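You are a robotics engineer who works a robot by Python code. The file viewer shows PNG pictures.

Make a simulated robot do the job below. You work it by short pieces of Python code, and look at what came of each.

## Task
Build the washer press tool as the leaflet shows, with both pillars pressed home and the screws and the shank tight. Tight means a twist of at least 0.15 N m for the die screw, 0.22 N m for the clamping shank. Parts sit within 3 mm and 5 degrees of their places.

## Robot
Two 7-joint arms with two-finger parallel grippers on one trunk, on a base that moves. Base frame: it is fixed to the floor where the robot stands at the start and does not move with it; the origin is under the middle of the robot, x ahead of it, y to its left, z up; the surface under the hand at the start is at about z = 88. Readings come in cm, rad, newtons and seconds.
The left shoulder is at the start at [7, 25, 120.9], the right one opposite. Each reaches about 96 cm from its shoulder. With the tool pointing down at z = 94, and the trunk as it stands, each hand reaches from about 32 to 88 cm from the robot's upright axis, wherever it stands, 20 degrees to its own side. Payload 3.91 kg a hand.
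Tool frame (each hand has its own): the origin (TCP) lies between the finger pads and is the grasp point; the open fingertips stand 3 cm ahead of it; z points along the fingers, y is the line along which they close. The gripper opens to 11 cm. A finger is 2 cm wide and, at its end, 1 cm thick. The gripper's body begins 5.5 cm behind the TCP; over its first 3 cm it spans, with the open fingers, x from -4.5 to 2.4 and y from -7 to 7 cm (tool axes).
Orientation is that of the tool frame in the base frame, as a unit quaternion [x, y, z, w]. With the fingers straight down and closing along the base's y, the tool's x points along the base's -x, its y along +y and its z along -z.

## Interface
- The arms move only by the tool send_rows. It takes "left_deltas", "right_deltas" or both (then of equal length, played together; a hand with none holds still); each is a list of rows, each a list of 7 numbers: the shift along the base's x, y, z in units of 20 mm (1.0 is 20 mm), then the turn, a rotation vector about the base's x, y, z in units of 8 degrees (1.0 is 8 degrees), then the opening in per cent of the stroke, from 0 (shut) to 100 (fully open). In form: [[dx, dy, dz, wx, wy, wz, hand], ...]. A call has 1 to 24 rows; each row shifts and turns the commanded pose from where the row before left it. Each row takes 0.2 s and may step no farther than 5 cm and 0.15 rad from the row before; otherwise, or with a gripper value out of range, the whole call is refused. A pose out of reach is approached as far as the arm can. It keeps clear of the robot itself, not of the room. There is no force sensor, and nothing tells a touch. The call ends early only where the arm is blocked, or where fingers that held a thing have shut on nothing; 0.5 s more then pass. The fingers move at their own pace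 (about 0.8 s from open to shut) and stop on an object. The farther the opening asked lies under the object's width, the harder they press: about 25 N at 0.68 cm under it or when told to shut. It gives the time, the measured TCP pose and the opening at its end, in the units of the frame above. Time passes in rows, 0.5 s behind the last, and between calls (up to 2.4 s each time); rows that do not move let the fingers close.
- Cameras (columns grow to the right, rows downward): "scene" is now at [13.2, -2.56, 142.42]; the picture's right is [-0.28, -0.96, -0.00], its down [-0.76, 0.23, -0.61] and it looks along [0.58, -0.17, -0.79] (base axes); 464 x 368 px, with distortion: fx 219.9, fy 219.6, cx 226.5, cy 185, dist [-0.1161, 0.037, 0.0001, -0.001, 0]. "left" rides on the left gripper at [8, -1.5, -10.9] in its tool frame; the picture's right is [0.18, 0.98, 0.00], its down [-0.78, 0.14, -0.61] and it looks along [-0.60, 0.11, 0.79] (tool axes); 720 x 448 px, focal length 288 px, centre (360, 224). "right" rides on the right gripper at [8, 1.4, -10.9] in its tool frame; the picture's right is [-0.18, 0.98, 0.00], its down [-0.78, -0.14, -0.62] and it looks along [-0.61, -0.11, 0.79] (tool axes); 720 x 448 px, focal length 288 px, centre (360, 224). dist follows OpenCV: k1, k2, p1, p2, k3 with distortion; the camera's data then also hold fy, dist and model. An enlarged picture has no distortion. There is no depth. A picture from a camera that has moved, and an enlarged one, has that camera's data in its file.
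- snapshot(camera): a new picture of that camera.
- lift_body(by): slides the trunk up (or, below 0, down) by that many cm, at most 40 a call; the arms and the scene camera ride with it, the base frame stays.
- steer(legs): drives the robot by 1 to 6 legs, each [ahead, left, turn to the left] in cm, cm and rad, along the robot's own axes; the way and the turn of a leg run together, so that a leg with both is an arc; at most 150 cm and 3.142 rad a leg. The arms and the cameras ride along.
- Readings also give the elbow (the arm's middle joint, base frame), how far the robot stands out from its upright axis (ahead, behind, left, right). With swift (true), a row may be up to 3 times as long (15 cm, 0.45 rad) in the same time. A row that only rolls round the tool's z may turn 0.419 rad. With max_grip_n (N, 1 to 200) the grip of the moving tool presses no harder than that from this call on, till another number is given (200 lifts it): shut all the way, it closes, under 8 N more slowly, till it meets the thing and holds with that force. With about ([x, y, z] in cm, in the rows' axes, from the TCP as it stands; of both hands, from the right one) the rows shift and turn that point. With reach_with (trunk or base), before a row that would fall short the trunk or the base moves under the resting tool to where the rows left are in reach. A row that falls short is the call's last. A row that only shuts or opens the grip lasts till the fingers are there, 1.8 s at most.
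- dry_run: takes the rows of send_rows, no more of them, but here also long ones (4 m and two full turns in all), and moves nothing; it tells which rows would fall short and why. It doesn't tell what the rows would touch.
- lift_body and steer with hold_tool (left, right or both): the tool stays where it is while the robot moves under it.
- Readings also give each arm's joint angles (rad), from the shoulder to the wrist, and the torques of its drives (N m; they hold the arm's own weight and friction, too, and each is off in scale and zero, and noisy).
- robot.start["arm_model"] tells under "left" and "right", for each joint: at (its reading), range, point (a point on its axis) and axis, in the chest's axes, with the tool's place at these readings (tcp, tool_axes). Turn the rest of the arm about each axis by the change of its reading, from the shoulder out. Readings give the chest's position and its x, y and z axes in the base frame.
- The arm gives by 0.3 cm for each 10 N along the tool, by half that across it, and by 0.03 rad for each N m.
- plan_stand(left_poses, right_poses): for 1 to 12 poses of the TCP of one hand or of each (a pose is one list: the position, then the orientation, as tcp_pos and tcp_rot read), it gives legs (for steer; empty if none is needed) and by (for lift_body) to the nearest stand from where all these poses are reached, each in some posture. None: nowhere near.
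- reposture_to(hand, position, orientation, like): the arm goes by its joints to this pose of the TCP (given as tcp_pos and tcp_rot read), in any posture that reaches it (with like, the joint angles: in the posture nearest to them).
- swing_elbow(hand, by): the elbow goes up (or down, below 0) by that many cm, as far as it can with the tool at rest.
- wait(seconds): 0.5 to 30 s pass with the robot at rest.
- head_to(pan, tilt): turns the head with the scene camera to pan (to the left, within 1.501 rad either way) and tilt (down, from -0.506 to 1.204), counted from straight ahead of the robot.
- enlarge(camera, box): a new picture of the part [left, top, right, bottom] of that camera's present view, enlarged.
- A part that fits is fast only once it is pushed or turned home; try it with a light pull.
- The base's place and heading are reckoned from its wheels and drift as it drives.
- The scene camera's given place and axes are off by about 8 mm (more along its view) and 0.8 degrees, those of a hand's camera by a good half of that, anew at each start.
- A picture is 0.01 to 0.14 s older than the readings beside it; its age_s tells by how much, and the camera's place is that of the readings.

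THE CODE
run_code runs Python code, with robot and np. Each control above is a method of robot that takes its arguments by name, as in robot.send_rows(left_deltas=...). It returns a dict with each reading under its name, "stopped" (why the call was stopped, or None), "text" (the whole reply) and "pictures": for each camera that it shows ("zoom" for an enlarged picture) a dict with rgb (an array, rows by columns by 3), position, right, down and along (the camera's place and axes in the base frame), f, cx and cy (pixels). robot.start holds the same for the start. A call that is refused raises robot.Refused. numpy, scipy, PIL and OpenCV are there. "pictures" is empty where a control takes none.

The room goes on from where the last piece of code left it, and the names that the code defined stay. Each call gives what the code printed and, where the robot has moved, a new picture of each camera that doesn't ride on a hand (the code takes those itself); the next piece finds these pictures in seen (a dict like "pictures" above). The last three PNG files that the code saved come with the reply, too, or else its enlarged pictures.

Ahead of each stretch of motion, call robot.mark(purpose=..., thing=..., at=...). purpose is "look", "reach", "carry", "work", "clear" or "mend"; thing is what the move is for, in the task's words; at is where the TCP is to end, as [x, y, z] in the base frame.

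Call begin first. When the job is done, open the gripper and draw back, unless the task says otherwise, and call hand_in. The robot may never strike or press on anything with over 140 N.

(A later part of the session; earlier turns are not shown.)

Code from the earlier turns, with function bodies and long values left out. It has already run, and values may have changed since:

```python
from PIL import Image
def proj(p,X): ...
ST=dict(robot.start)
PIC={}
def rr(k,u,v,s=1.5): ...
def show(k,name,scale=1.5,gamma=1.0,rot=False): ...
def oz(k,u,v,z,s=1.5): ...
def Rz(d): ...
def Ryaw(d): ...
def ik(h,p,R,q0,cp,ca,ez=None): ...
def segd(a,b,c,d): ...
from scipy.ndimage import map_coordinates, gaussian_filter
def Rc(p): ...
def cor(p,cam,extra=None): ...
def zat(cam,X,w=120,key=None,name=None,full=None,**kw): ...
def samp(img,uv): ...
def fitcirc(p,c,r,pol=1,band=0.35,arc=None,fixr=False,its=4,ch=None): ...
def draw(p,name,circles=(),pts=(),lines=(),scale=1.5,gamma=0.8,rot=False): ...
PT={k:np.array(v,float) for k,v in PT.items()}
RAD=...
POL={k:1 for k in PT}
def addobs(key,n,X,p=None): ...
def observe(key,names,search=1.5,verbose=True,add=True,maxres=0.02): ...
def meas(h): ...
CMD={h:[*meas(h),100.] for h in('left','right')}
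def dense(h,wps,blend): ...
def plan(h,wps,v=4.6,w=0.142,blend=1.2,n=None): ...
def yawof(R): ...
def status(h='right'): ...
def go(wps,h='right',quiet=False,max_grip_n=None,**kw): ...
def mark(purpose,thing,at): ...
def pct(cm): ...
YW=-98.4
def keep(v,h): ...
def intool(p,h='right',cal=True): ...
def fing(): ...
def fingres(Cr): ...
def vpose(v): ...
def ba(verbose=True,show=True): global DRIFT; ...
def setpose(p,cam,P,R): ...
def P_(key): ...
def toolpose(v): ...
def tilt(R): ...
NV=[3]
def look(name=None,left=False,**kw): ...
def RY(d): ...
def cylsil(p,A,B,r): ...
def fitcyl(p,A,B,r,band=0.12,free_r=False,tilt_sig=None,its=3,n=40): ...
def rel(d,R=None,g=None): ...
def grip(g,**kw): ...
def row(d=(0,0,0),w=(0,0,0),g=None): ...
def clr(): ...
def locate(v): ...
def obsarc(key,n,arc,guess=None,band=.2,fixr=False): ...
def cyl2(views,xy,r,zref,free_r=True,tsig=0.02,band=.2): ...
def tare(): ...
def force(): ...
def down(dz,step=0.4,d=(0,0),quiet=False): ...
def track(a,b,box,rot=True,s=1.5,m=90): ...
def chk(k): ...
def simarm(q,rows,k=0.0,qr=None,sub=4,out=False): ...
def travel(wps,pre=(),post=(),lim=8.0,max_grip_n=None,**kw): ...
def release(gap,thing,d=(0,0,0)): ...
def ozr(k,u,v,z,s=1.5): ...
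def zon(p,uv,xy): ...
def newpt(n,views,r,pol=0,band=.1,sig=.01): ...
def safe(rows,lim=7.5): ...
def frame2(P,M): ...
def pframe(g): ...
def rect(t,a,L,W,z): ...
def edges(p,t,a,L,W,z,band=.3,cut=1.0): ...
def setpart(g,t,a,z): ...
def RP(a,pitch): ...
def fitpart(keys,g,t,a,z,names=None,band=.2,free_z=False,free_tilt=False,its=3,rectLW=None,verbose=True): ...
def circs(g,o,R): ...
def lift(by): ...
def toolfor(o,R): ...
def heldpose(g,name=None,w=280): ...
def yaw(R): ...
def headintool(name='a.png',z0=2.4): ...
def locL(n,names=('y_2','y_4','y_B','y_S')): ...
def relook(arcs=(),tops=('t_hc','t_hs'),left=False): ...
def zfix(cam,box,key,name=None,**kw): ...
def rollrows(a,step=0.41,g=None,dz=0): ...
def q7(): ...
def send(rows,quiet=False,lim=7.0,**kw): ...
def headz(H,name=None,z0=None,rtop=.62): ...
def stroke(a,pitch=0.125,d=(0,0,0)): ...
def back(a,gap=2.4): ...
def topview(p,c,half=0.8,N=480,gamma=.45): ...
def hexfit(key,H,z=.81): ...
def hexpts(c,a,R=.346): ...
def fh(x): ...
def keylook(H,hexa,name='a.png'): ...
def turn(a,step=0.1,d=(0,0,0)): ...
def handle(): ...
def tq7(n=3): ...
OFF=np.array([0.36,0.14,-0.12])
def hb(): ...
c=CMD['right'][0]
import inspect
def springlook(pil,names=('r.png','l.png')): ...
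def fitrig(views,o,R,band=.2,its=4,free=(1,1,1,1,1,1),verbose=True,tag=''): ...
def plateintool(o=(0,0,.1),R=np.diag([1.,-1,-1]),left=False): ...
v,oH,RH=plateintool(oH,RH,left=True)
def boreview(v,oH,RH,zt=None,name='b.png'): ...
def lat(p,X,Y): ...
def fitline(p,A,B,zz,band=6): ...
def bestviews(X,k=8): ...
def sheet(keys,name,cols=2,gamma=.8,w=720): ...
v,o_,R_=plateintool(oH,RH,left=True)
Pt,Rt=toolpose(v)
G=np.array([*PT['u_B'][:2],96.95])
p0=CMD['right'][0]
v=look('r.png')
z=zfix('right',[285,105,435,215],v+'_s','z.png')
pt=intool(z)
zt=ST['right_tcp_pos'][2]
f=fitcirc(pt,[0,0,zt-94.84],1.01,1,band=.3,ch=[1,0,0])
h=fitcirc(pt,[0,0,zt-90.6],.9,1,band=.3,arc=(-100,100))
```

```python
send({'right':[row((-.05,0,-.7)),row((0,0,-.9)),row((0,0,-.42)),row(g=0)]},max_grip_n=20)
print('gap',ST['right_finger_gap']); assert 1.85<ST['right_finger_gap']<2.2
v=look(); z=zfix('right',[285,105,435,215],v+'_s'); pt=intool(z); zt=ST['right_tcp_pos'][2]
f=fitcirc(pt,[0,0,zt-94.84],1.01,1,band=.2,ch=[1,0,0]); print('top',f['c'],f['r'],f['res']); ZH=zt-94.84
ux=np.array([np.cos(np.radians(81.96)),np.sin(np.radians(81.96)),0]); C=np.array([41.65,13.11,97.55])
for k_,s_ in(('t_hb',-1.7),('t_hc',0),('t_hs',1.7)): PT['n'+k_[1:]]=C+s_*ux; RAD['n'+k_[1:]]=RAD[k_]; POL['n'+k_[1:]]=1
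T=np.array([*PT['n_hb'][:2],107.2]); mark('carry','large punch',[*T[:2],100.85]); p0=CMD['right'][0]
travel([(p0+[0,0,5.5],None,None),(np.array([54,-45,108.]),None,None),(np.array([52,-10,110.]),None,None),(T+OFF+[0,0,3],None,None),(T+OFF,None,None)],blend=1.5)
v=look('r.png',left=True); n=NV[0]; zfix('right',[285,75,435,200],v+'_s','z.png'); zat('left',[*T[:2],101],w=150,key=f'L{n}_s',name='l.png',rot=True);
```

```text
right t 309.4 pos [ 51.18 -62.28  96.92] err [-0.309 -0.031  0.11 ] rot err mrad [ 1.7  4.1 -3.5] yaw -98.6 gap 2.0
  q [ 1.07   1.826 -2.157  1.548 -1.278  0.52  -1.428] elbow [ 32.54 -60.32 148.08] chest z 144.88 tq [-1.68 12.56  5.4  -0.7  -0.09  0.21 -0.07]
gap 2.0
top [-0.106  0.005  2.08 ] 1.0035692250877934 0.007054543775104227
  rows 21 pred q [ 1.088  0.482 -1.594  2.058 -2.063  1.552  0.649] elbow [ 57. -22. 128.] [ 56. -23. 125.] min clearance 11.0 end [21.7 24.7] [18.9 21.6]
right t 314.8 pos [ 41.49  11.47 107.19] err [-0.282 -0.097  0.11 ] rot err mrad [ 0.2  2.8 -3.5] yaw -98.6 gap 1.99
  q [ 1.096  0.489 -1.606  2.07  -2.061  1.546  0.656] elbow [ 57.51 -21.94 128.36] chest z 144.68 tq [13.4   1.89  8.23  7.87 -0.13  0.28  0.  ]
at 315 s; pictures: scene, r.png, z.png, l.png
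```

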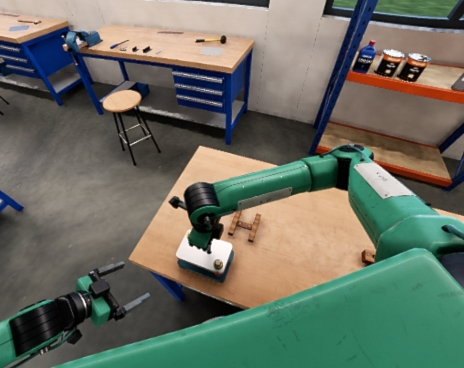

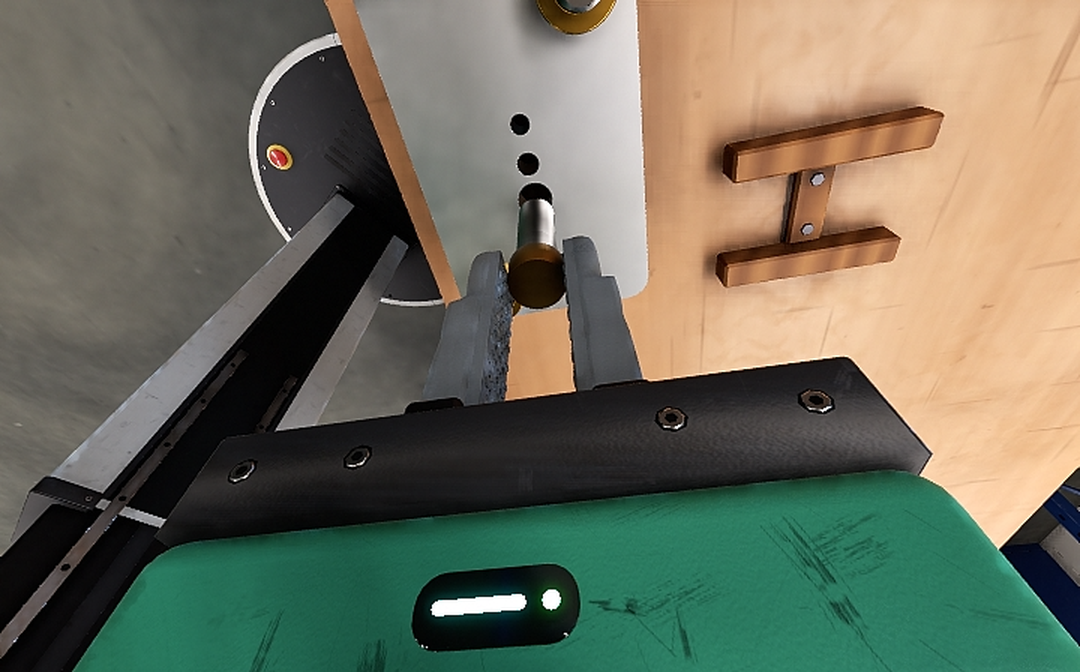

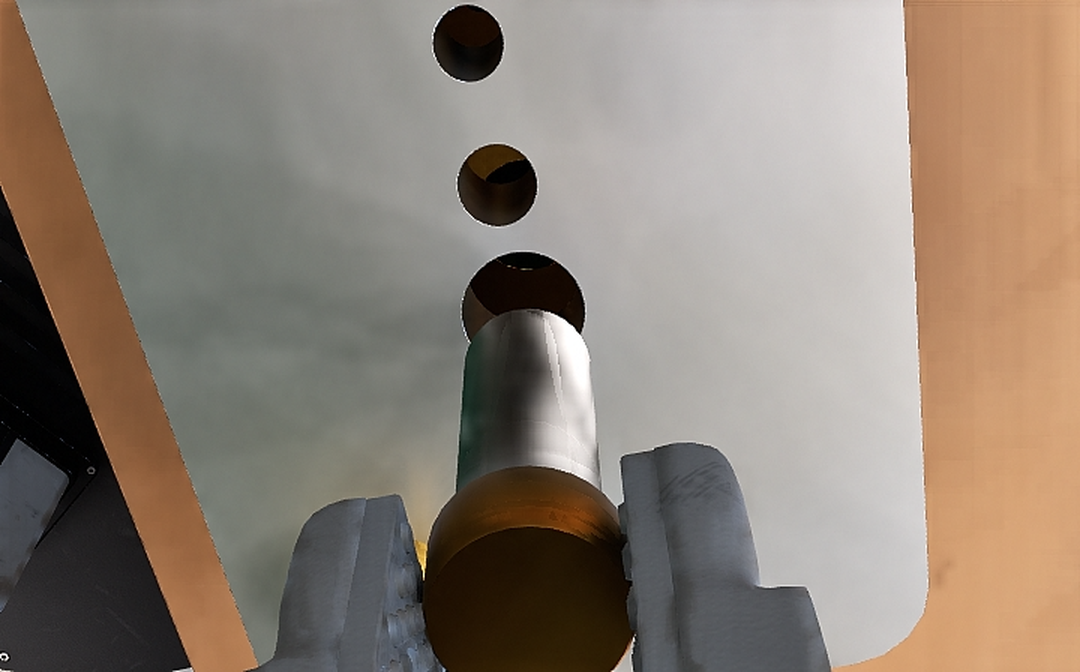

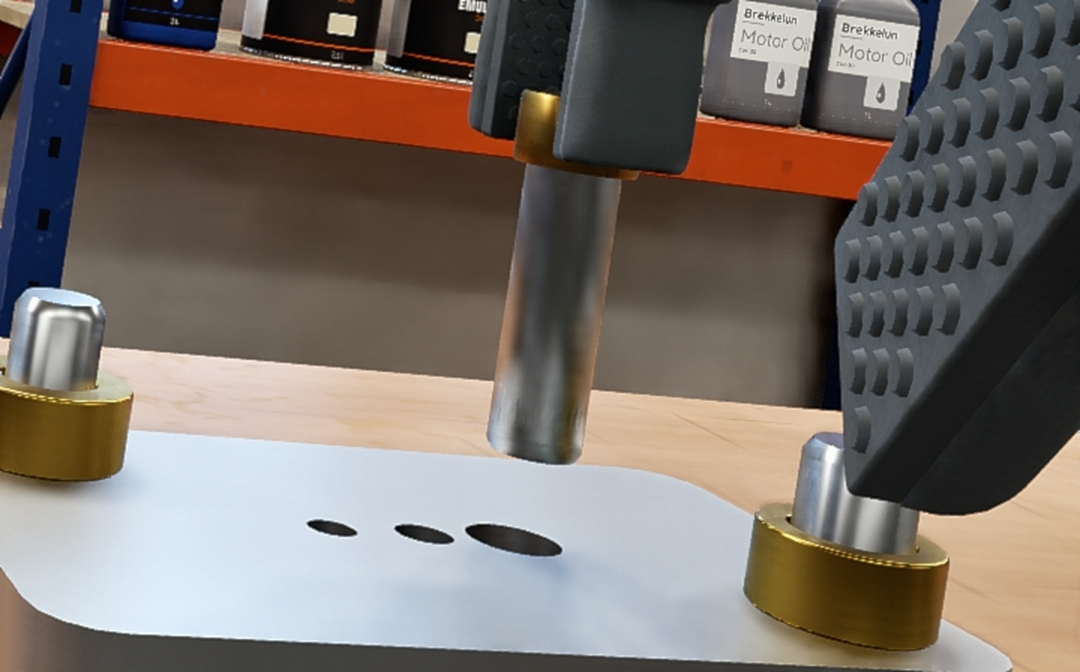

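```python
def peg(hole,r,zt0,zt1,zr0=None,new=True,rh=None,arcL=None,names=('z.png','l.png'),arcR=(-20,180),box=(300,85,420,185)):
    """axis of held peg (tool z from zt0 to zt1) against hole"""
    if new: look(left=True)
    n=NV[0]; v='R%d'%n; H=PT[hole]; rh=rh or RAD[hole]
    zfix('right',list(box),v+'_p'); zat('left',H+[0,0,2.6],w=120,key=f'L{n}_p')
    Pt,Rt=toolpose(v); N=[];d=[];tl=[]
    for key,arc,z0,nm,rot in((v+'_p',arcR,zr0 or zt0,names[0],False),(f'L{n}_p',arcL,zt0,names[1],True)):
        p=P_(key); best=None
        for dx in(-.15,0,.15):
            for dy in(-.15,0,.15):
                f=fitcirc(p,H+[dx,dy,0],rh,1,band=.2,arc=arc,fixr=True)
                if f and(best is None or f['res']<best['res']): best=f
        h=best['c']; A=np.array([*h[:2],Pt[2]-zt1]); B=np.array([*h[:2],Pt[2]-z0]); A[2]=max(A[2],H[2]+.35); c=None
        e=np.cross([0,0,1],h-p['position']); e/=np.linalg.norm(e)
        for s_ in(-.15,0,.15):
            c2=fitcyl(p,A+s_*e,B+s_*e,r,band=.15,free_r=False)
            if c is None or c2['res']<c['res']: c=c2
        nn=np.cross(c['B']-c['A'],c['A']-p['position']); nn/=np.linalg.norm(nn); nn*=np.sign(nn@e)
        N.append(nn[:2]); d.append(nn@(c['A']-h)); tl.append(-nn[2])
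        print(' ',key,'hole',h,'res %.4f'%best['res'],'n',nn[:2],'axis-hole %.3f'%d[-1],'tilt mrad %.1f'%(tl[-1]*1e3),'res %.4f'%c['res'])
        draw(p,nm,[(h,rh)],pts=c['P'][::3],rot=rot)
    off=np.linalg.solve(N,d); t=np.linalg.solve(N,tl); print(' axis-hole at plate',off,'lean (up) mrad',(t*1e3).round(1),'TCP',Pt); return off,t
off,t=peg('n_hb',.8,3.7,7.8,zr0=5.4,rh=.84)
```

```text
R92_p hole [41.43  11.518 97.55 ] res 0.0046 n [ 0.943 -0.333] axis-hole 0.058 tilt mrad 1.9 res 0.0024
  L92_p hole [41.217 11.582 97.55 ] res 0.0194 n [0.632 0.775] axis-hole -0.150 tilt mrad 7.1 res 0.0022
 axis-hole at plate [-0.005 -0.19 ] lean (up) mrad [4.1 5.8] TCP [ 41.517  11.492 107.222]
at 315 s; pictures: z.png, l.png
```

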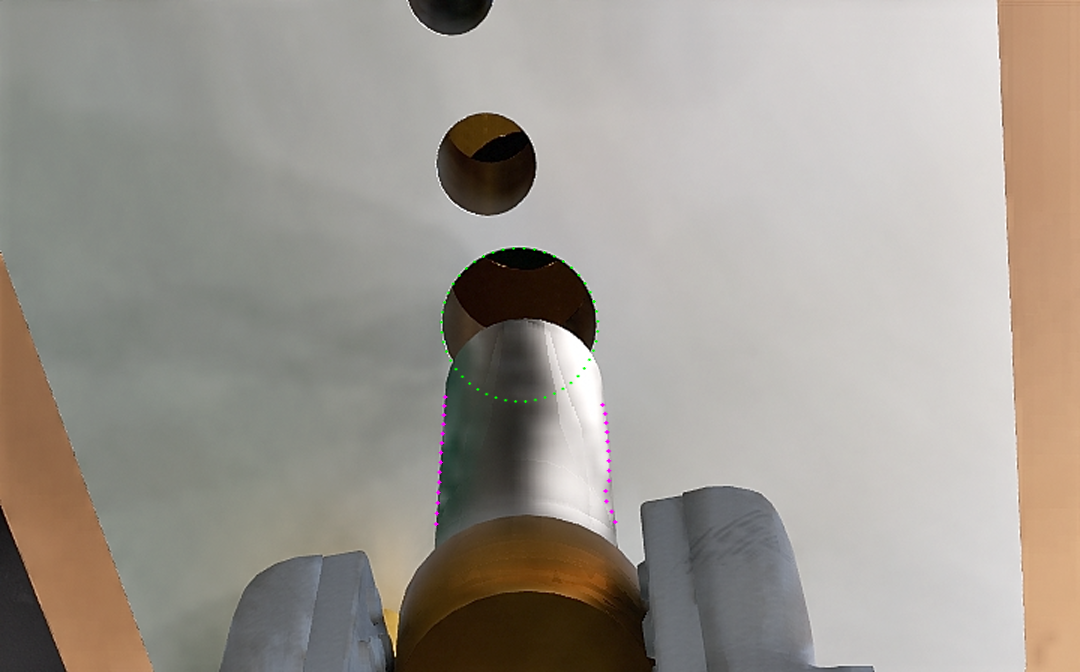

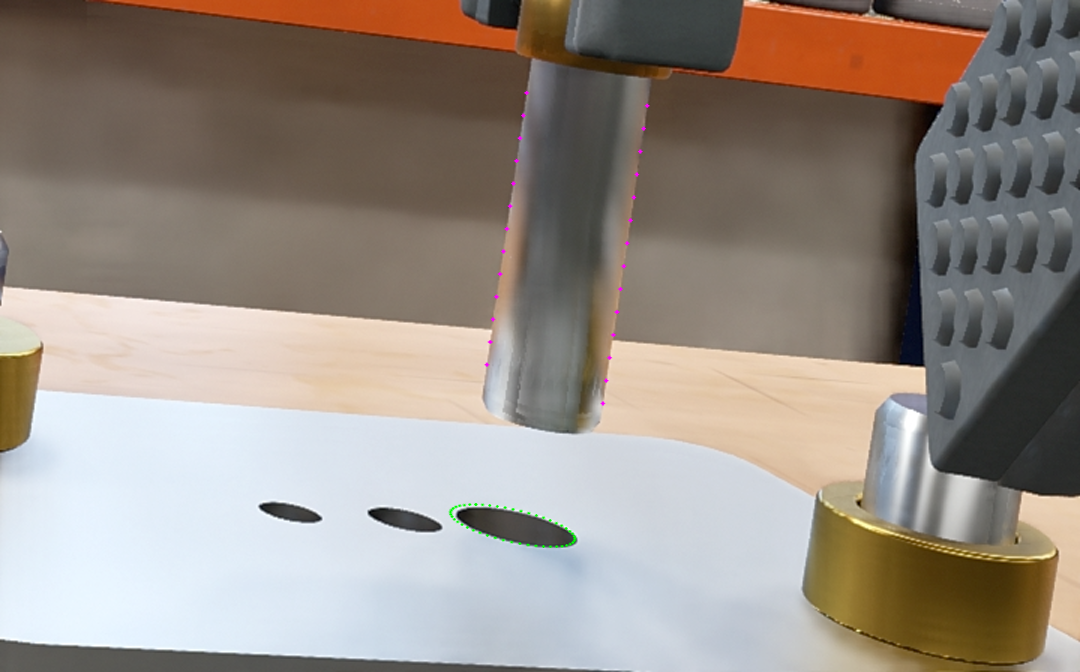

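```python
src=inspect.getsource(peg).replace("arc=arc,fixr=True)","arc=arc,fixr=not rot)").replace("[(h,rh)]","[(h,best['r'])]").replace("'res %.4f'%best['res']","'r %.3f res %.4f'%(best['r'],best['res'])"); PEGSRC=src; exec(src)
off,t=peg('n_hb',.8,3.7,7.8,zr0=5.4,rh=.84)
tare(); down(1.3,.45,d=-.7*off)
off,t=peg('n_hb',.8,3.7,7.8,zr0=5.4,rh=.84,arcL=(50,230),arcR=(10,150))
```

```text
R93_p hole [41.43  11.518 97.55 ] r 0.840 res 0.0052 n [ 0.942 -0.334] axis-hole 0.060 tilt mrad 1.5 res 0.0022
  L93_p hole [41.143 11.571 97.55 ] r 0.811 res 0.0100 n [0.633 0.775] axis-hole -0.095 tilt mrad 7.0 res 0.0020
 axis-hole at plate [ 0.015 -0.135] lean (up) mrad [3.7 6. ] TCP [ 41.517  11.492 107.222]
right t 315.9 pos [ 41.39  11.61 105.96] err [-0.371 -0.051  0.18 ] rot err mrad [-1.1  4.3 -3.5] yaw -98.6 gap 1.99
  q [ 1.079  0.483 -1.618  2.049 -2.084  1.529  0.649] elbow [ 57.4  -21.65 127.81] chest z 144.68 tq [13.24  2.05  8.41  8.18 -0.2   0.29 -0.01]
  force on tool N [ 0.1  0.2 -0.6] dtq7 -0.01
  R94_p hole [41.34  11.451 97.55 ] r 0.840 res 0.0029 n [ 0.943 -0.334] axis-hole -0.004 tilt mrad 2.2 res 0.0014
  L94_p hole [41.129 11.585 97.55 ] r 0.816 res 0.0095 n [0.631 0.776] axis-hole -0.015 tilt mrad 7.5 res 0.0012
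 axis-hole at plate [-0.008 -0.012] lean (up) mrad [4.5 6.1] TCP [ 41.41   11.553 105.934]
at 316 s; pictures: scene, z.png, l.png
```

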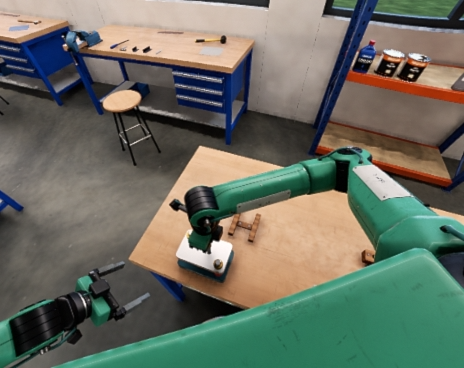

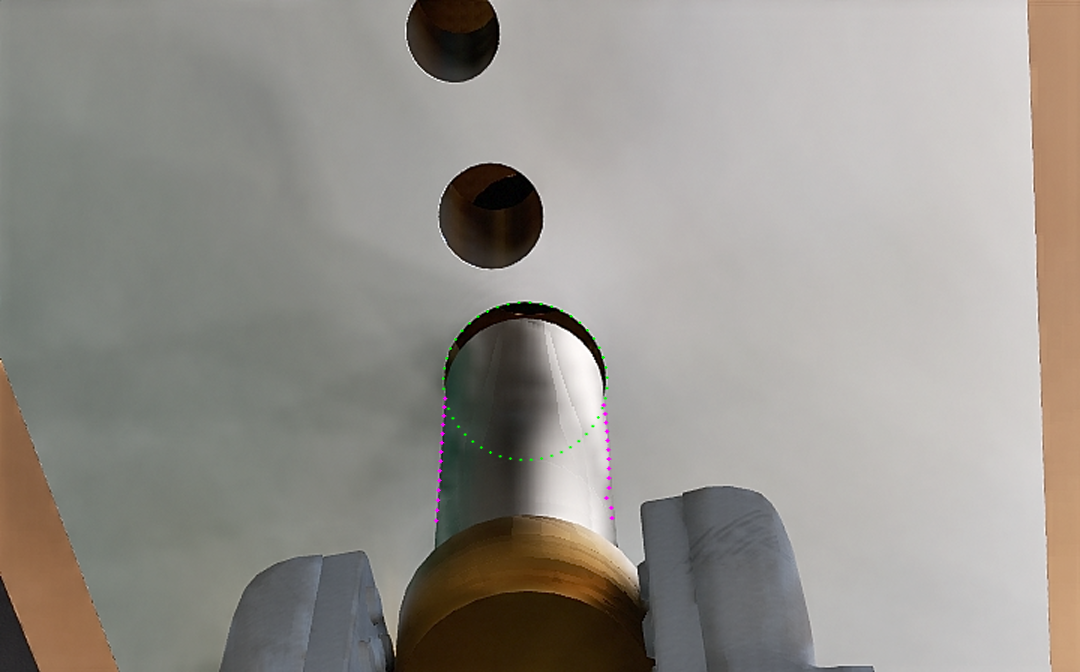

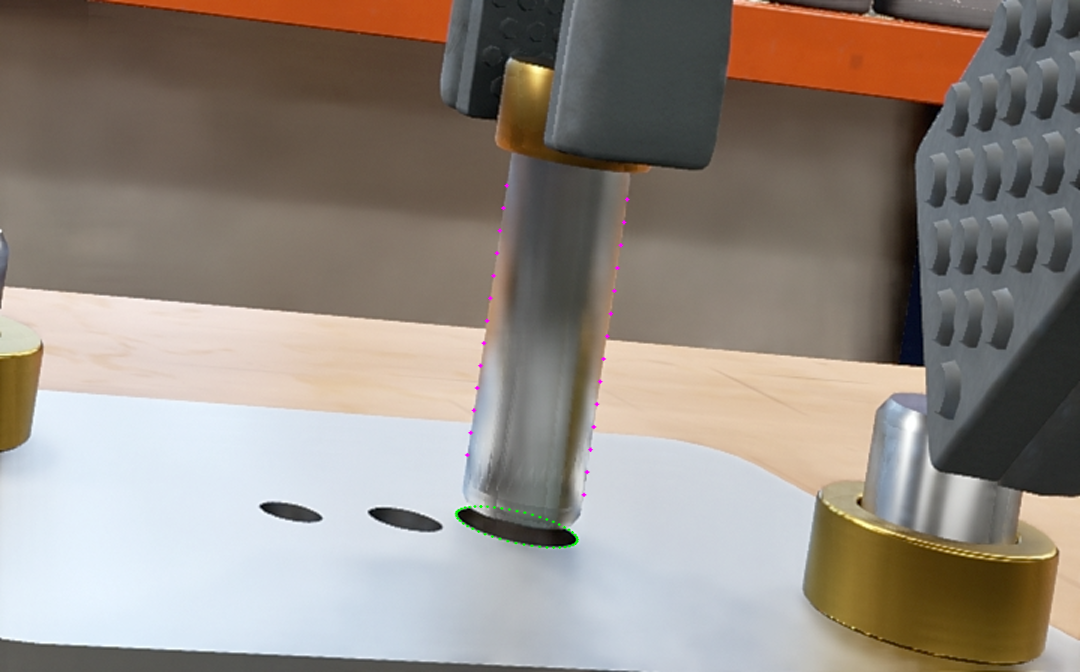

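```python
F=down(1.0,.3)
assert ST['right_tcp_pos'][2]-CMD['right'][0][2]<.35
send({'right':[row((-.004*d,-.004*d,-d)) for d in(.5,.8,.8,.7,.45,.35,.3,.25)]}); force()
v=look('r.png',left=True); n=NV[0]; zat('left',[*C[:2],97],w=150,key=f'L{n}_s',name='l.png',rot=True,gamma=.75);
```

```text
right t 317.0 pos [ 41.43  11.5  104.93] err [-0.331 -0.161  0.15 ] rot err mrad [ 0.2  2.8 -3.5] yaw -98.6 gap 1.99
  q [ 1.066  0.482 -1.628  2.033 -2.101  1.515  0.642] elbow [ 57.2  -21.96 127.04] chest z 144.68 tq [12.99  2.18  8.13  8.29 -0.17  0.1   0.  ]
  force on tool N [ 0.6 -0.   0.1] dtq7 0.00
right t 318.7 pos [ 41.53  11.75 100.78] err [-0.215  0.105  0.15 ] rot err mrad [ 0.2  2.8 -3.5] yaw -98.6 gap 1.99
  q [ 1.012  0.471 -1.665  1.965 -2.166  1.456  0.614] elbow [ 56.48 -22.   125.12] chest z 144.68 tq [13.92  2.49  9.19  7.13 -0.69  0.   -0.1 ]
  force on tool N [-2.  -2.1  0.6] dtq7 -0.10
at 319 s; pictures: scene, r.png, l.png
```

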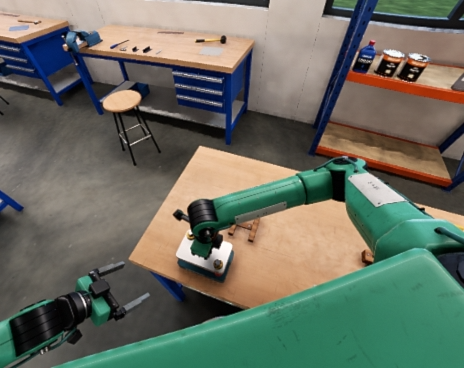

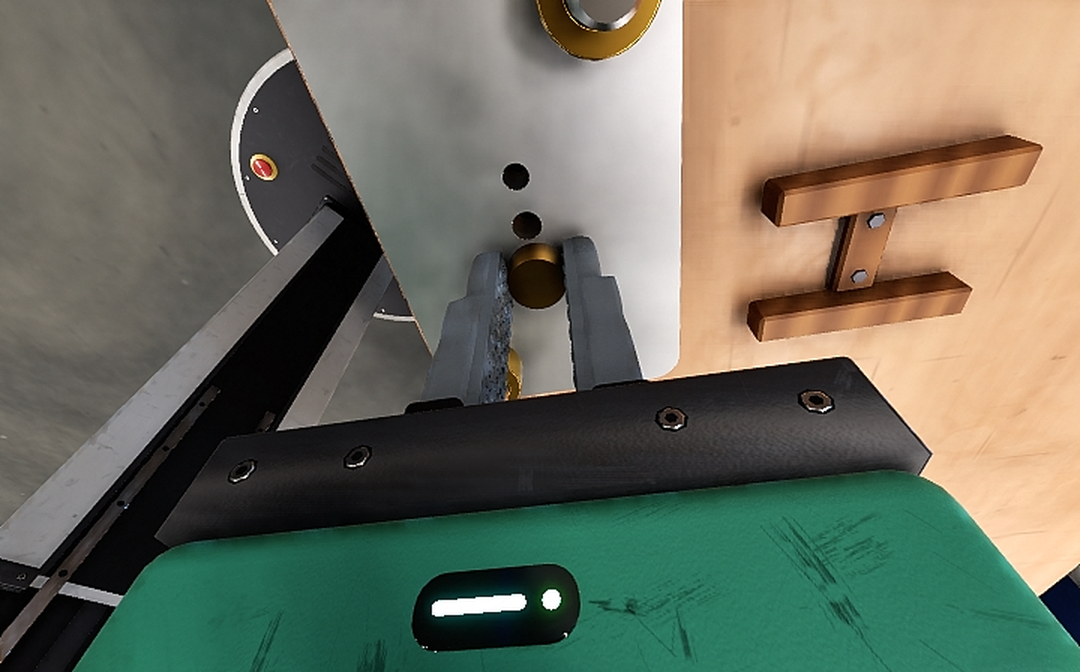

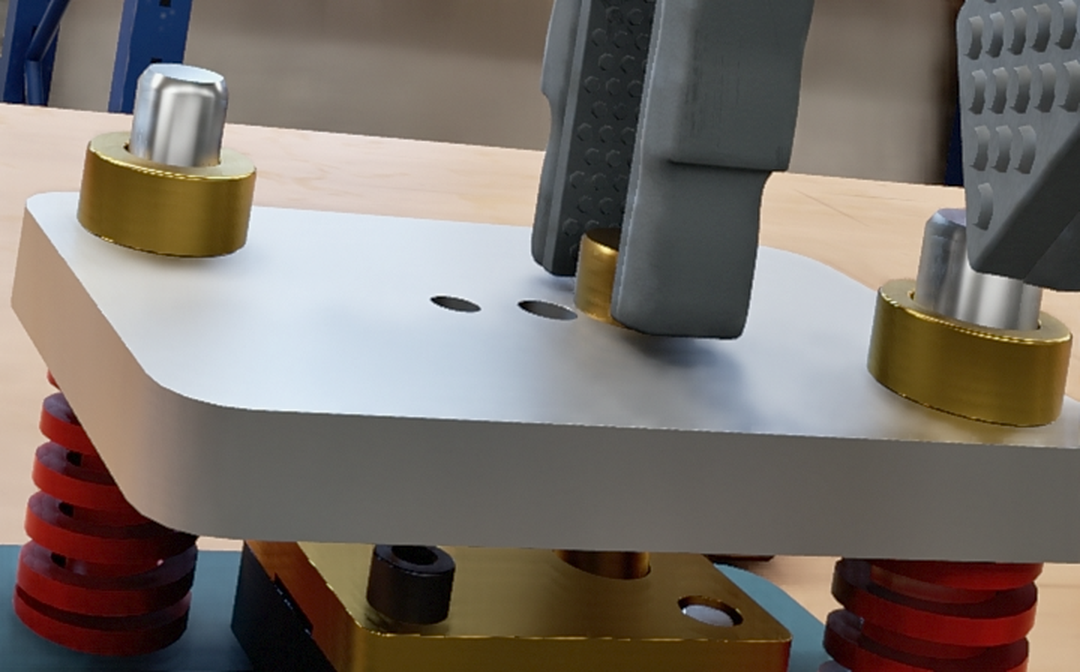

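```python
release(3.6,'large punch')
G=np.array([*PT['u_S'][:2],96.95]); mark('reach','small punch',G); p0=CMD['right'][0]; O2=OFF+[-.05,-.06,0]
travel([(p0+[0,0,5],None,None),(np.array([52,-8,106.]),None,None),(np.array([54,-42,105.]),None,pct(3.2)),(G+O2+[0,0,5],None,None),(G+O2+[0,0,2],None,None)],blend=1.5)
v=look(left=True); z=zfix('right',[300,110,420,200],v+'_s'); pt=intool(z); zt=ST['right_tcp_pos'][2]
f=fitcirc(pt,[0,0,zt-94.85],.61,1,band=.3,ch=[1,0,0]); print('top',f['c'],f['r'],f['res'])
h=fitcirc(pt,[0,0,zt-90.6],.5,1,band=.3,arc=(-100,100)); print('hole',h['c'],h['r'],h['res'])
draw(pt,'z.png',[(f['c'],f['r']),(h['c'],h['r']),(f['c']+[0,0,1.2],.65)]); zat('left',[*C[:2],97],w=150,name='l.png',rot=True,gamma=.75);
```

```text
rows 19 pred q [ 0.955  1.851 -2.     1.684 -1.449  0.536 -1.214] elbow [ 32. -60. 150.] [ 34. -59. 151.] min clearance 11.9 end [33.9 11.9] [33.9 12. ]
right t 323.9 pos [ 51.87 -57.99  98.99] err [-0.242 -0.149  0.16 ] rot err mrad [ 2.6 -3.  -3.5] yaw -98.6 gap 3.28
  q [ 0.941  1.848 -1.986  1.682 -1.436  0.536 -1.222] elbow [ 32.66 -60.24 149.8 ] chest z 145.03 tq [-1.52 14.55  6.4   0.73 -0.11  0.28  0.07]
top [ 0.174 -0.111  4.14 ] 0.6034122847029388 0.0030484992511976006
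hole [ 0.108 -0.129  8.39 ] 0.49046386511021633 0.0014470754711244649
at 324 s; pictures: scene, z.png, l.png
```

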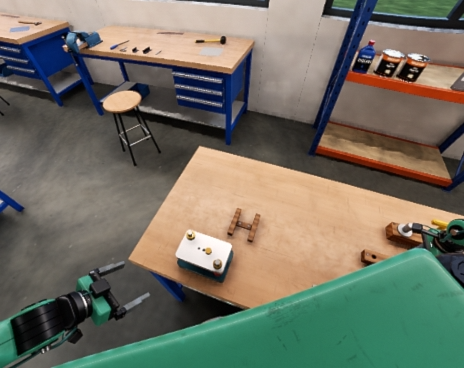

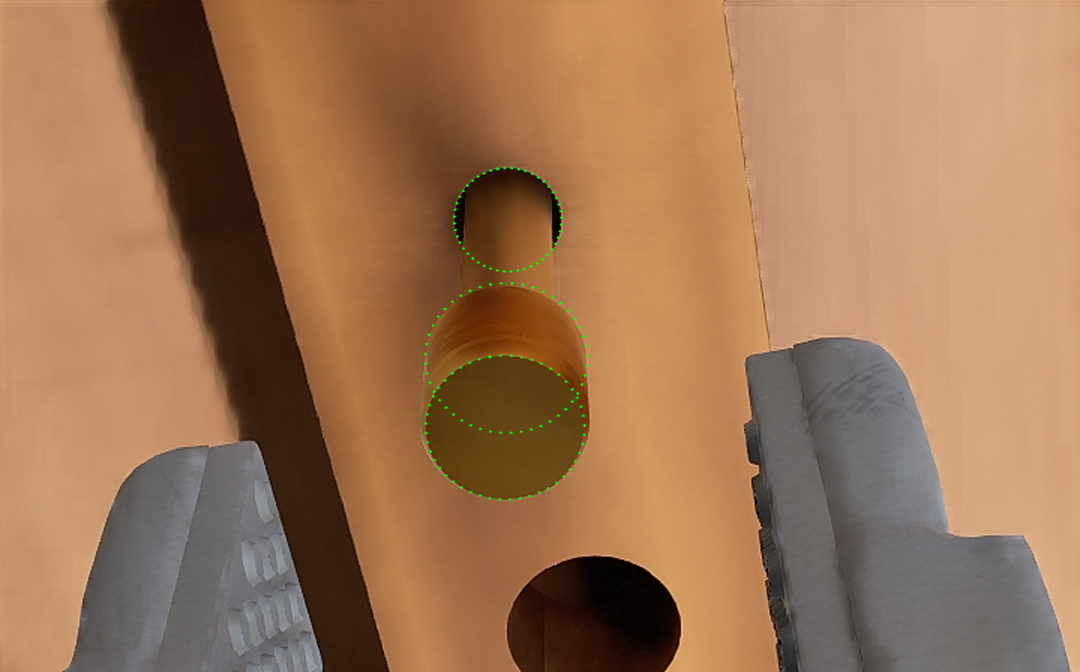

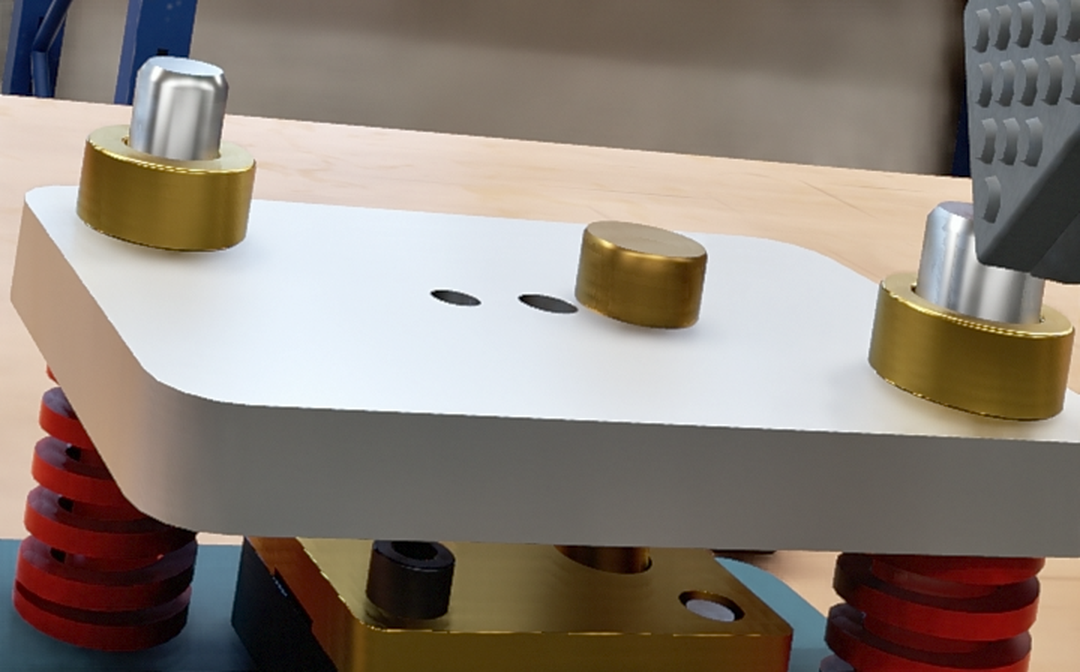

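```python
send({'right':[row((-.05,.08,-.7)),row((0,0,-.9)),row((0,0,-.43)),row(g=0)]},max_grip_n=20)
print('gap',ST['right_finger_gap']); assert 1.05<ST['right_finger_gap']<1.4
v=look(); z=zfix('right',[300,120,420,215],v+'_s'); pt=intool(z); zt=ST['right_tcp_pos'][2]
f=fitcirc(pt,[0,0,zt-94.85],.61,1,band=.2,ch=[1,0,0]); print('top',f['c'],f['r'],f['res']); ZH=zt-94.85
oo=f['c'][0] if abs(f['r']-.6)<.03 else 0
T=np.array([*PT['n_hs'][:2],106.8])-oo*ux; mark('carry','small punch',[*T[:2],100.85]); p0=CMD['right'][0]
travel([(p0+[0,0,5.5],None,None),(np.array([54,-42,108.]),None,None),(np.array([52,-10,110.]),None,None),(T+OFF+[0,0,3.4],None,None),(T+OFF,None,None)],blend=1.5)
off,t=peg('n_hs',.4,3.7,7.8,zr0=5.2,rh=.43,arcR=(-60,220))
```

```text
right t 326.8 pos [ 51.76 -57.76  97.1 ] err [-0.302  0.001  0.3  ] rot err mrad [-5.6  0.4 -3.5] yaw -98.6 gap 1.18
  q [ 0.951  1.801 -2.037  1.656 -1.463  0.497 -1.182] elbow [ 33.7  -59.93 148.57] chest z 144.99 tq [-1.34 14.36  5.29  1.21  0.15  0.15 -0.15]
gap 1.18
top [-0.07  -0.033  2.25 ] 0.6122804617018274 0.008731900709581242
  rows 20 pred q [ 1.085  0.401 -1.578  1.957 -2.057  1.565  0.622] elbow [ 57. -19. 128.] [ 55. -19. 125.] min clearance 11.9 end [21.7 25.4] [19.4 22.7]
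right t 331.8 pos [ 41.95  14.99 106.94] err [-0.308 -0.012  0.26 ] rot err mrad [ 0.2  2.8 -3.5] yaw -98.6 gap 1.18
  q [ 1.086  0.408 -1.576  1.969 -2.059  1.562  0.627] elbow [ 57.12 -19.04 127.27] chest z 144.73 tq [14.15  1.7   8.84  7.62  0.02  0.14 -0.12]
Traceback (most recent call last):
  File "code150", line 8, in <module>
    off,t=peg('n_hs',.4,3.7,7.8,zr0=5.2,rh=.43,arcR=(-60,220))
          ~~~^^^^^^^^^^^^^^^^^^^^^^^^^^^^^^^^^^^^^^^^^^^^^^^^^
  File "code29", line 17, in fitcyl
    Ps=np.array(Ps); D=Ps-o; D/=np.linalg.norm(D,axis=1)[:,None]
                       ~~^~
ValueError: operands could not be broadcast together with shapes (0,) (3,)
at 332 s; pictures: scene, 986_zoom.png, 990_zoom.png, 992_zoom.png
```

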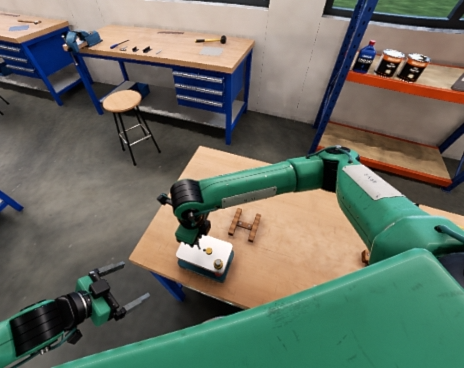

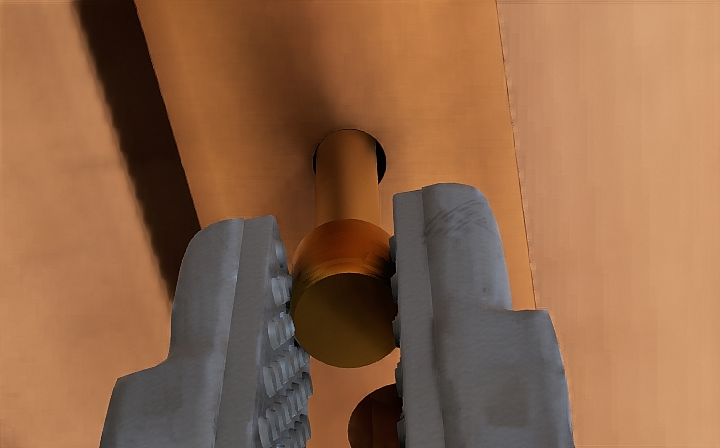

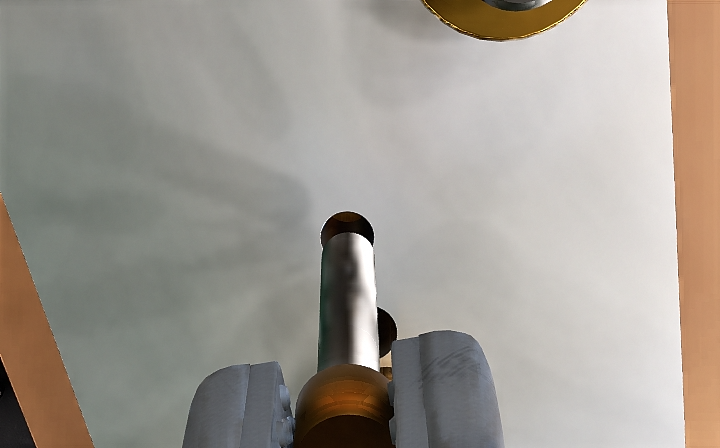

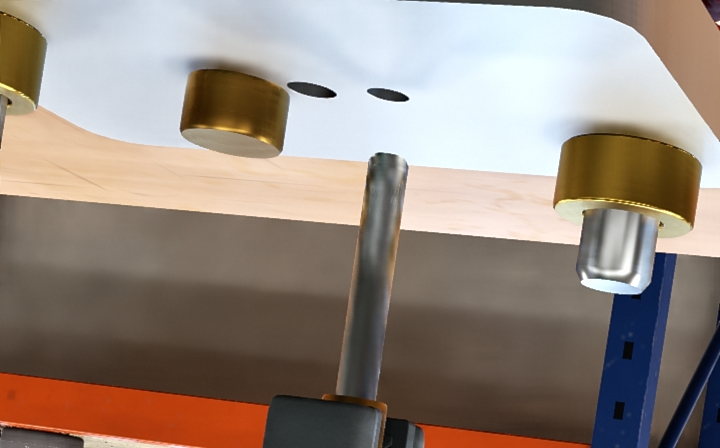

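```python
src=PEGSRC.replace("            c2=fitcyl(p,A+s_*e,B+s_*e,r,band=.15,free_r=False)\n","            try: c2=fitcyl(p,A+s_*e,B+s_*e,r,band=.12,free_r=False)\n            except ValueError: continue\n").replace("for s_ in(-.15,0,.15):","for s_ in(-.14,-.07,0,.07,.14):"); PEGSRC=src; exec(src)
off,t=peg('n_hs',.4,3.8,7.9,zr0=5.0,rh=.43,arcR=(-20,180),new=False)
```

```text
R98_p hole [41.888 14.791 97.55 ] r 0.430 res 0.0029 n [ 0.95  -0.313] axis-hole -0.010 tilt mrad 10.2 res 0.0017
  L98_p hole [41.993 14.82  97.55 ] r 0.418 res 0.0125 n [0.561 0.828] axis-hole 0.219 tilt mrad -4.1 res 0.0008
 axis-hole at plate [0.063 0.222] lean (up) mrad [  7.5 -10. ] TCP [ 42.007  14.968 106.901]
at 332 s; pictures: z.png, l.png
```

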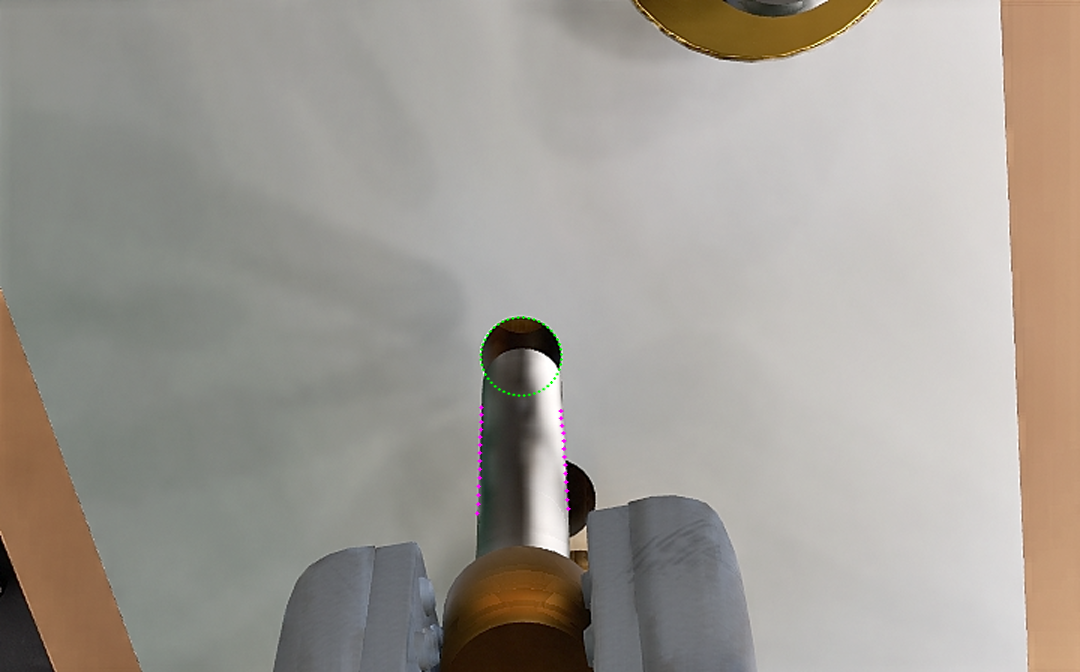

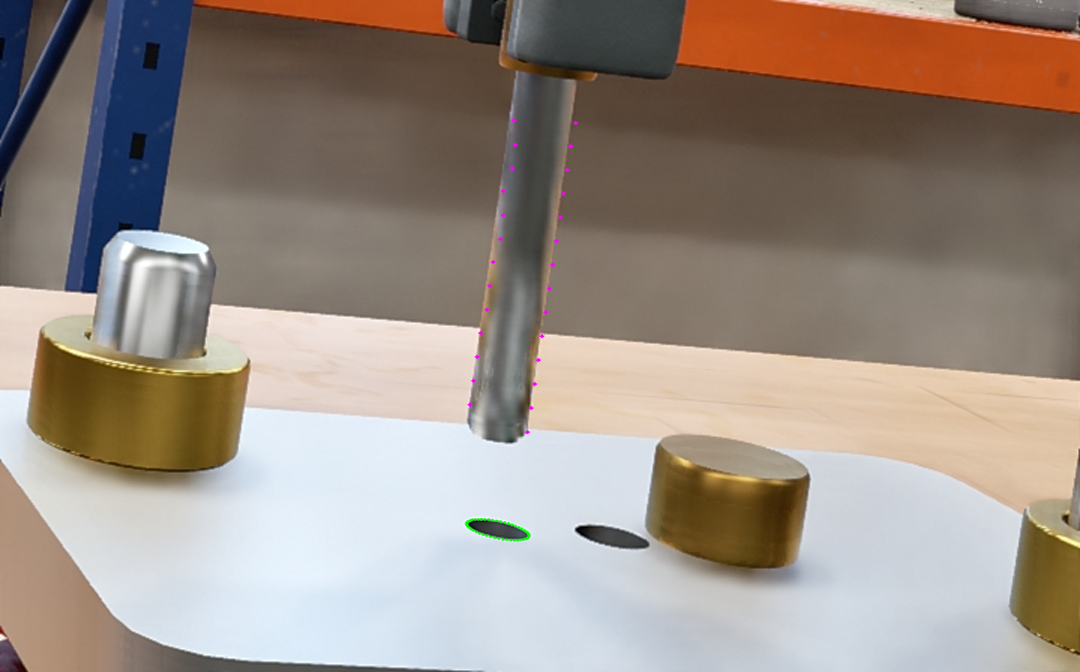

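```python
src=PEGSRC.replace("band=.12,free_r=False)\n","band=.15,free_r=True); c2=fitcyl(p,c2['A'],c2['B'],r,band=.1,free_r=True); c2['res']+=max(0,abs(c2['r']-r)-.02)\n").replace("'res %.4f'%c['res'])","'r %.3f res %.4f'%(c['r'],c['res']))"); PEGSRC=src; exec(src)
off,t=peg('n_hs',.39,3.8,7.9,zr0=5.0,rh=.43,arcR=(-20,180),new=False)
```

```text
Traceback (most recent call last):
  File "code152", line 2, in <module>
    off,t=peg('n_hs',.39,3.8,7.9,zr0=5.0,rh=.43,arcR=(-20,180),new=False)
          ~~~^^^^^^^^^^^^^^^^^^^^^^^^^^^^^^^^^^^^^^^^^^^^^^^^^^^^^^^^^^^^
TypeError: 'NoneType' object is not subscriptable
at 332 s; pictures: 997_zoom.png, 999_zoom.png
```

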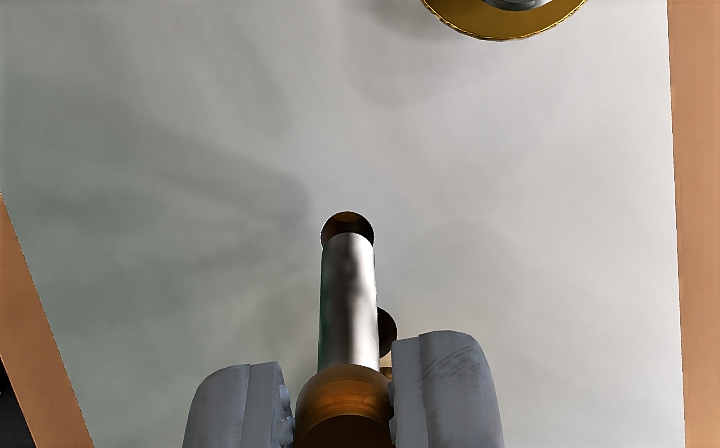

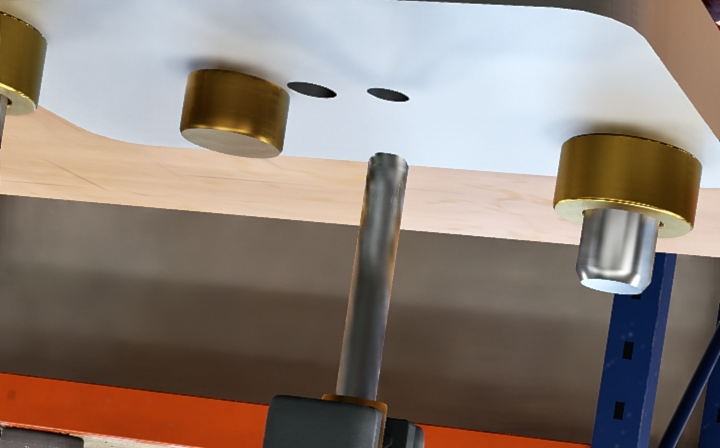

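```python
def silfit(p,A,B,r,rng=.35,dr=.025,tmax=.04):
    img=gaussian_filter(np.sqrt(p['rgb'].astype(float)+4),(.8,.8,0)); A=np.array(A,float);B=np.array(B,float); e=np.cross([0,0,1],A-p['position']); e/=np.linalg.norm(e)
    t=np.linspace(0,1,50); L=abs(B[2]-A[2]); s=np.arange(-rng-.2,rng+.2,.004); Gs=[]; Xs=[]; sg=[]
    for Ls,nn in cylsil(p,A,B,r):
        X=Ls[0]+t[:,None]*(Ls[1]-Ls[0]); I=samp(img,proj(p,(X[:,None]+s[None,:,None]*e).reshape(-1,3))).reshape(50,len(s),3)
        Gs.append(np.sqrt(np.nan_to_num(np.linalg.norm(np.gradient(I,axis=1),axis=2)))); Xs.append(X); sg.append(np.sign(nn@e))
    best=(-1,)
    for tl in np.arange(-tmax,tmax,.001):
        pr=[np.mean([np.interp(s+tl*L*t[i],s,g[i]) for i in range(50)],0) for g in Gs]
        for d_ in np.arange(-dr,dr+1e-6,.005):
            sc=np.interp(s+sg[0]*d_,s,pr[0])*np.interp(s+sg[1]*d_,s,pr[1])*(abs(s)<rng); k=sc.argmax()
            if sc[k]>best[0]: best=(sc[k],s[k],tl,d_)
    _,s0,tl,d_=best
    return dict(A=A+s0*e,B=B+(s0+tl*L)*e,r=r+d_,res=0,P=np.concatenate([X+(s0+tl*L*t[:,None]+g*d_)*e for X,g in zip(Xs,sg)]))
i=PEGSRC.index("        for s_ in(-.14"); j=PEGSRC.index("        nn=np.cross"); PEGSRC=PEGSRC[:i]+"        c=silfit(p,A,B,r)\n"+PEGSRC[j:]; exec(PEGSRC)
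off,t=peg('n_hs',.39,3.8,7.9,zr0=5.0,rh=.43,arcR=(-20,180),new=False)
```

```text
R98_p hole [41.888 14.791 97.55 ] r 0.430 res 0.0028 n [ 0.945 -0.326] axis-hole 0.008 tilt mrad 4.0 r 0.410 res 0.0000
  L98_p hole [41.995 14.819 97.55 ] r 0.418 res 0.0128 n [0.558 0.83 ] axis-hole 0.207 tilt mrad 10.0 r 0.405 res 0.0000
 axis-hole at plate [0.077 0.198] lean (up) mrad [6.8 7.5] TCP [ 42.007  14.968 106.901]
at 332 s; pictures: z.png, l.png
```

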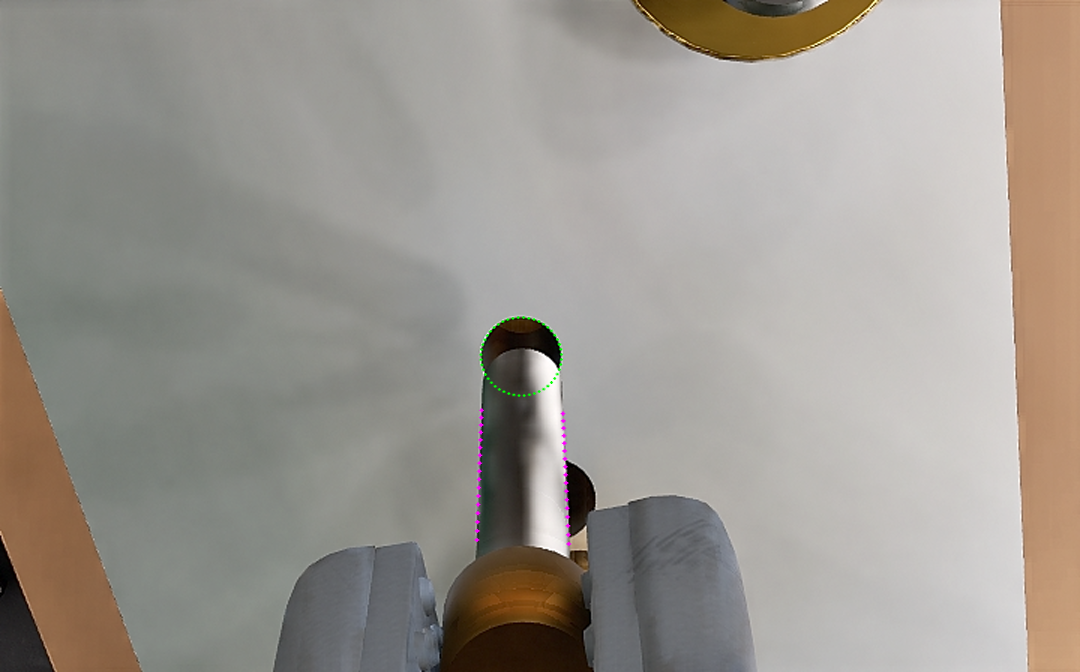

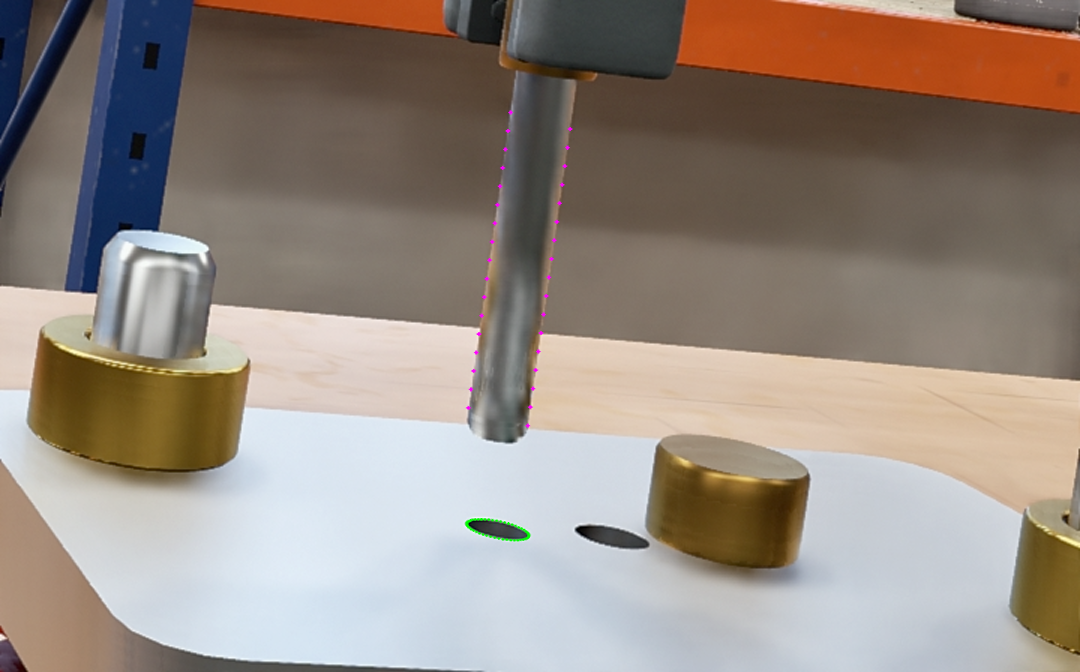

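```python
tare(); down(.85,.3,d=-.7*off)
off,t=peg('n_hs',.4,3.8,7.9,zr0=5.0,rh=.43,arcR=(10,150),arcL=(50,230))
```

```text
right t 332.8 pos [ 41.92  14.87 106.18] err [-0.284  0.006  0.35 ] rot err mrad [-1.3  1.5 -3.5] yaw -98.6 gap 1.18
  q [ 1.073  0.412 -1.585  1.963 -2.075  1.55   0.621] elbow [ 56.88 -19.22 127.07] chest z 144.73 tq [13.75  2.22  8.61  7.5  -0.16  0.11 -0.08]
  force on tool N [-0.4 -0.   1. ] dtq7 0.04
  R99_p hole [41.799 14.791 97.55 ] r 0.430 res 0.0014 n [ 0.95  -0.312] axis-hole 0.038 tilt mrad 11.0 r 0.400 res 0.0000
  L99_p hole [42.005 14.815 97.55 ] r 0.420 res 0.0081 n [0.562 0.827] axis-hole 0.042 tilt mrad 11.0 r 0.400 res 0.0000
 axis-hole at plate [0.046 0.019] lean (up) mrad [13.   4.4] TCP [ 41.916  14.843 106.209]
at 333 s; pictures: scene, z.png, l.png
```

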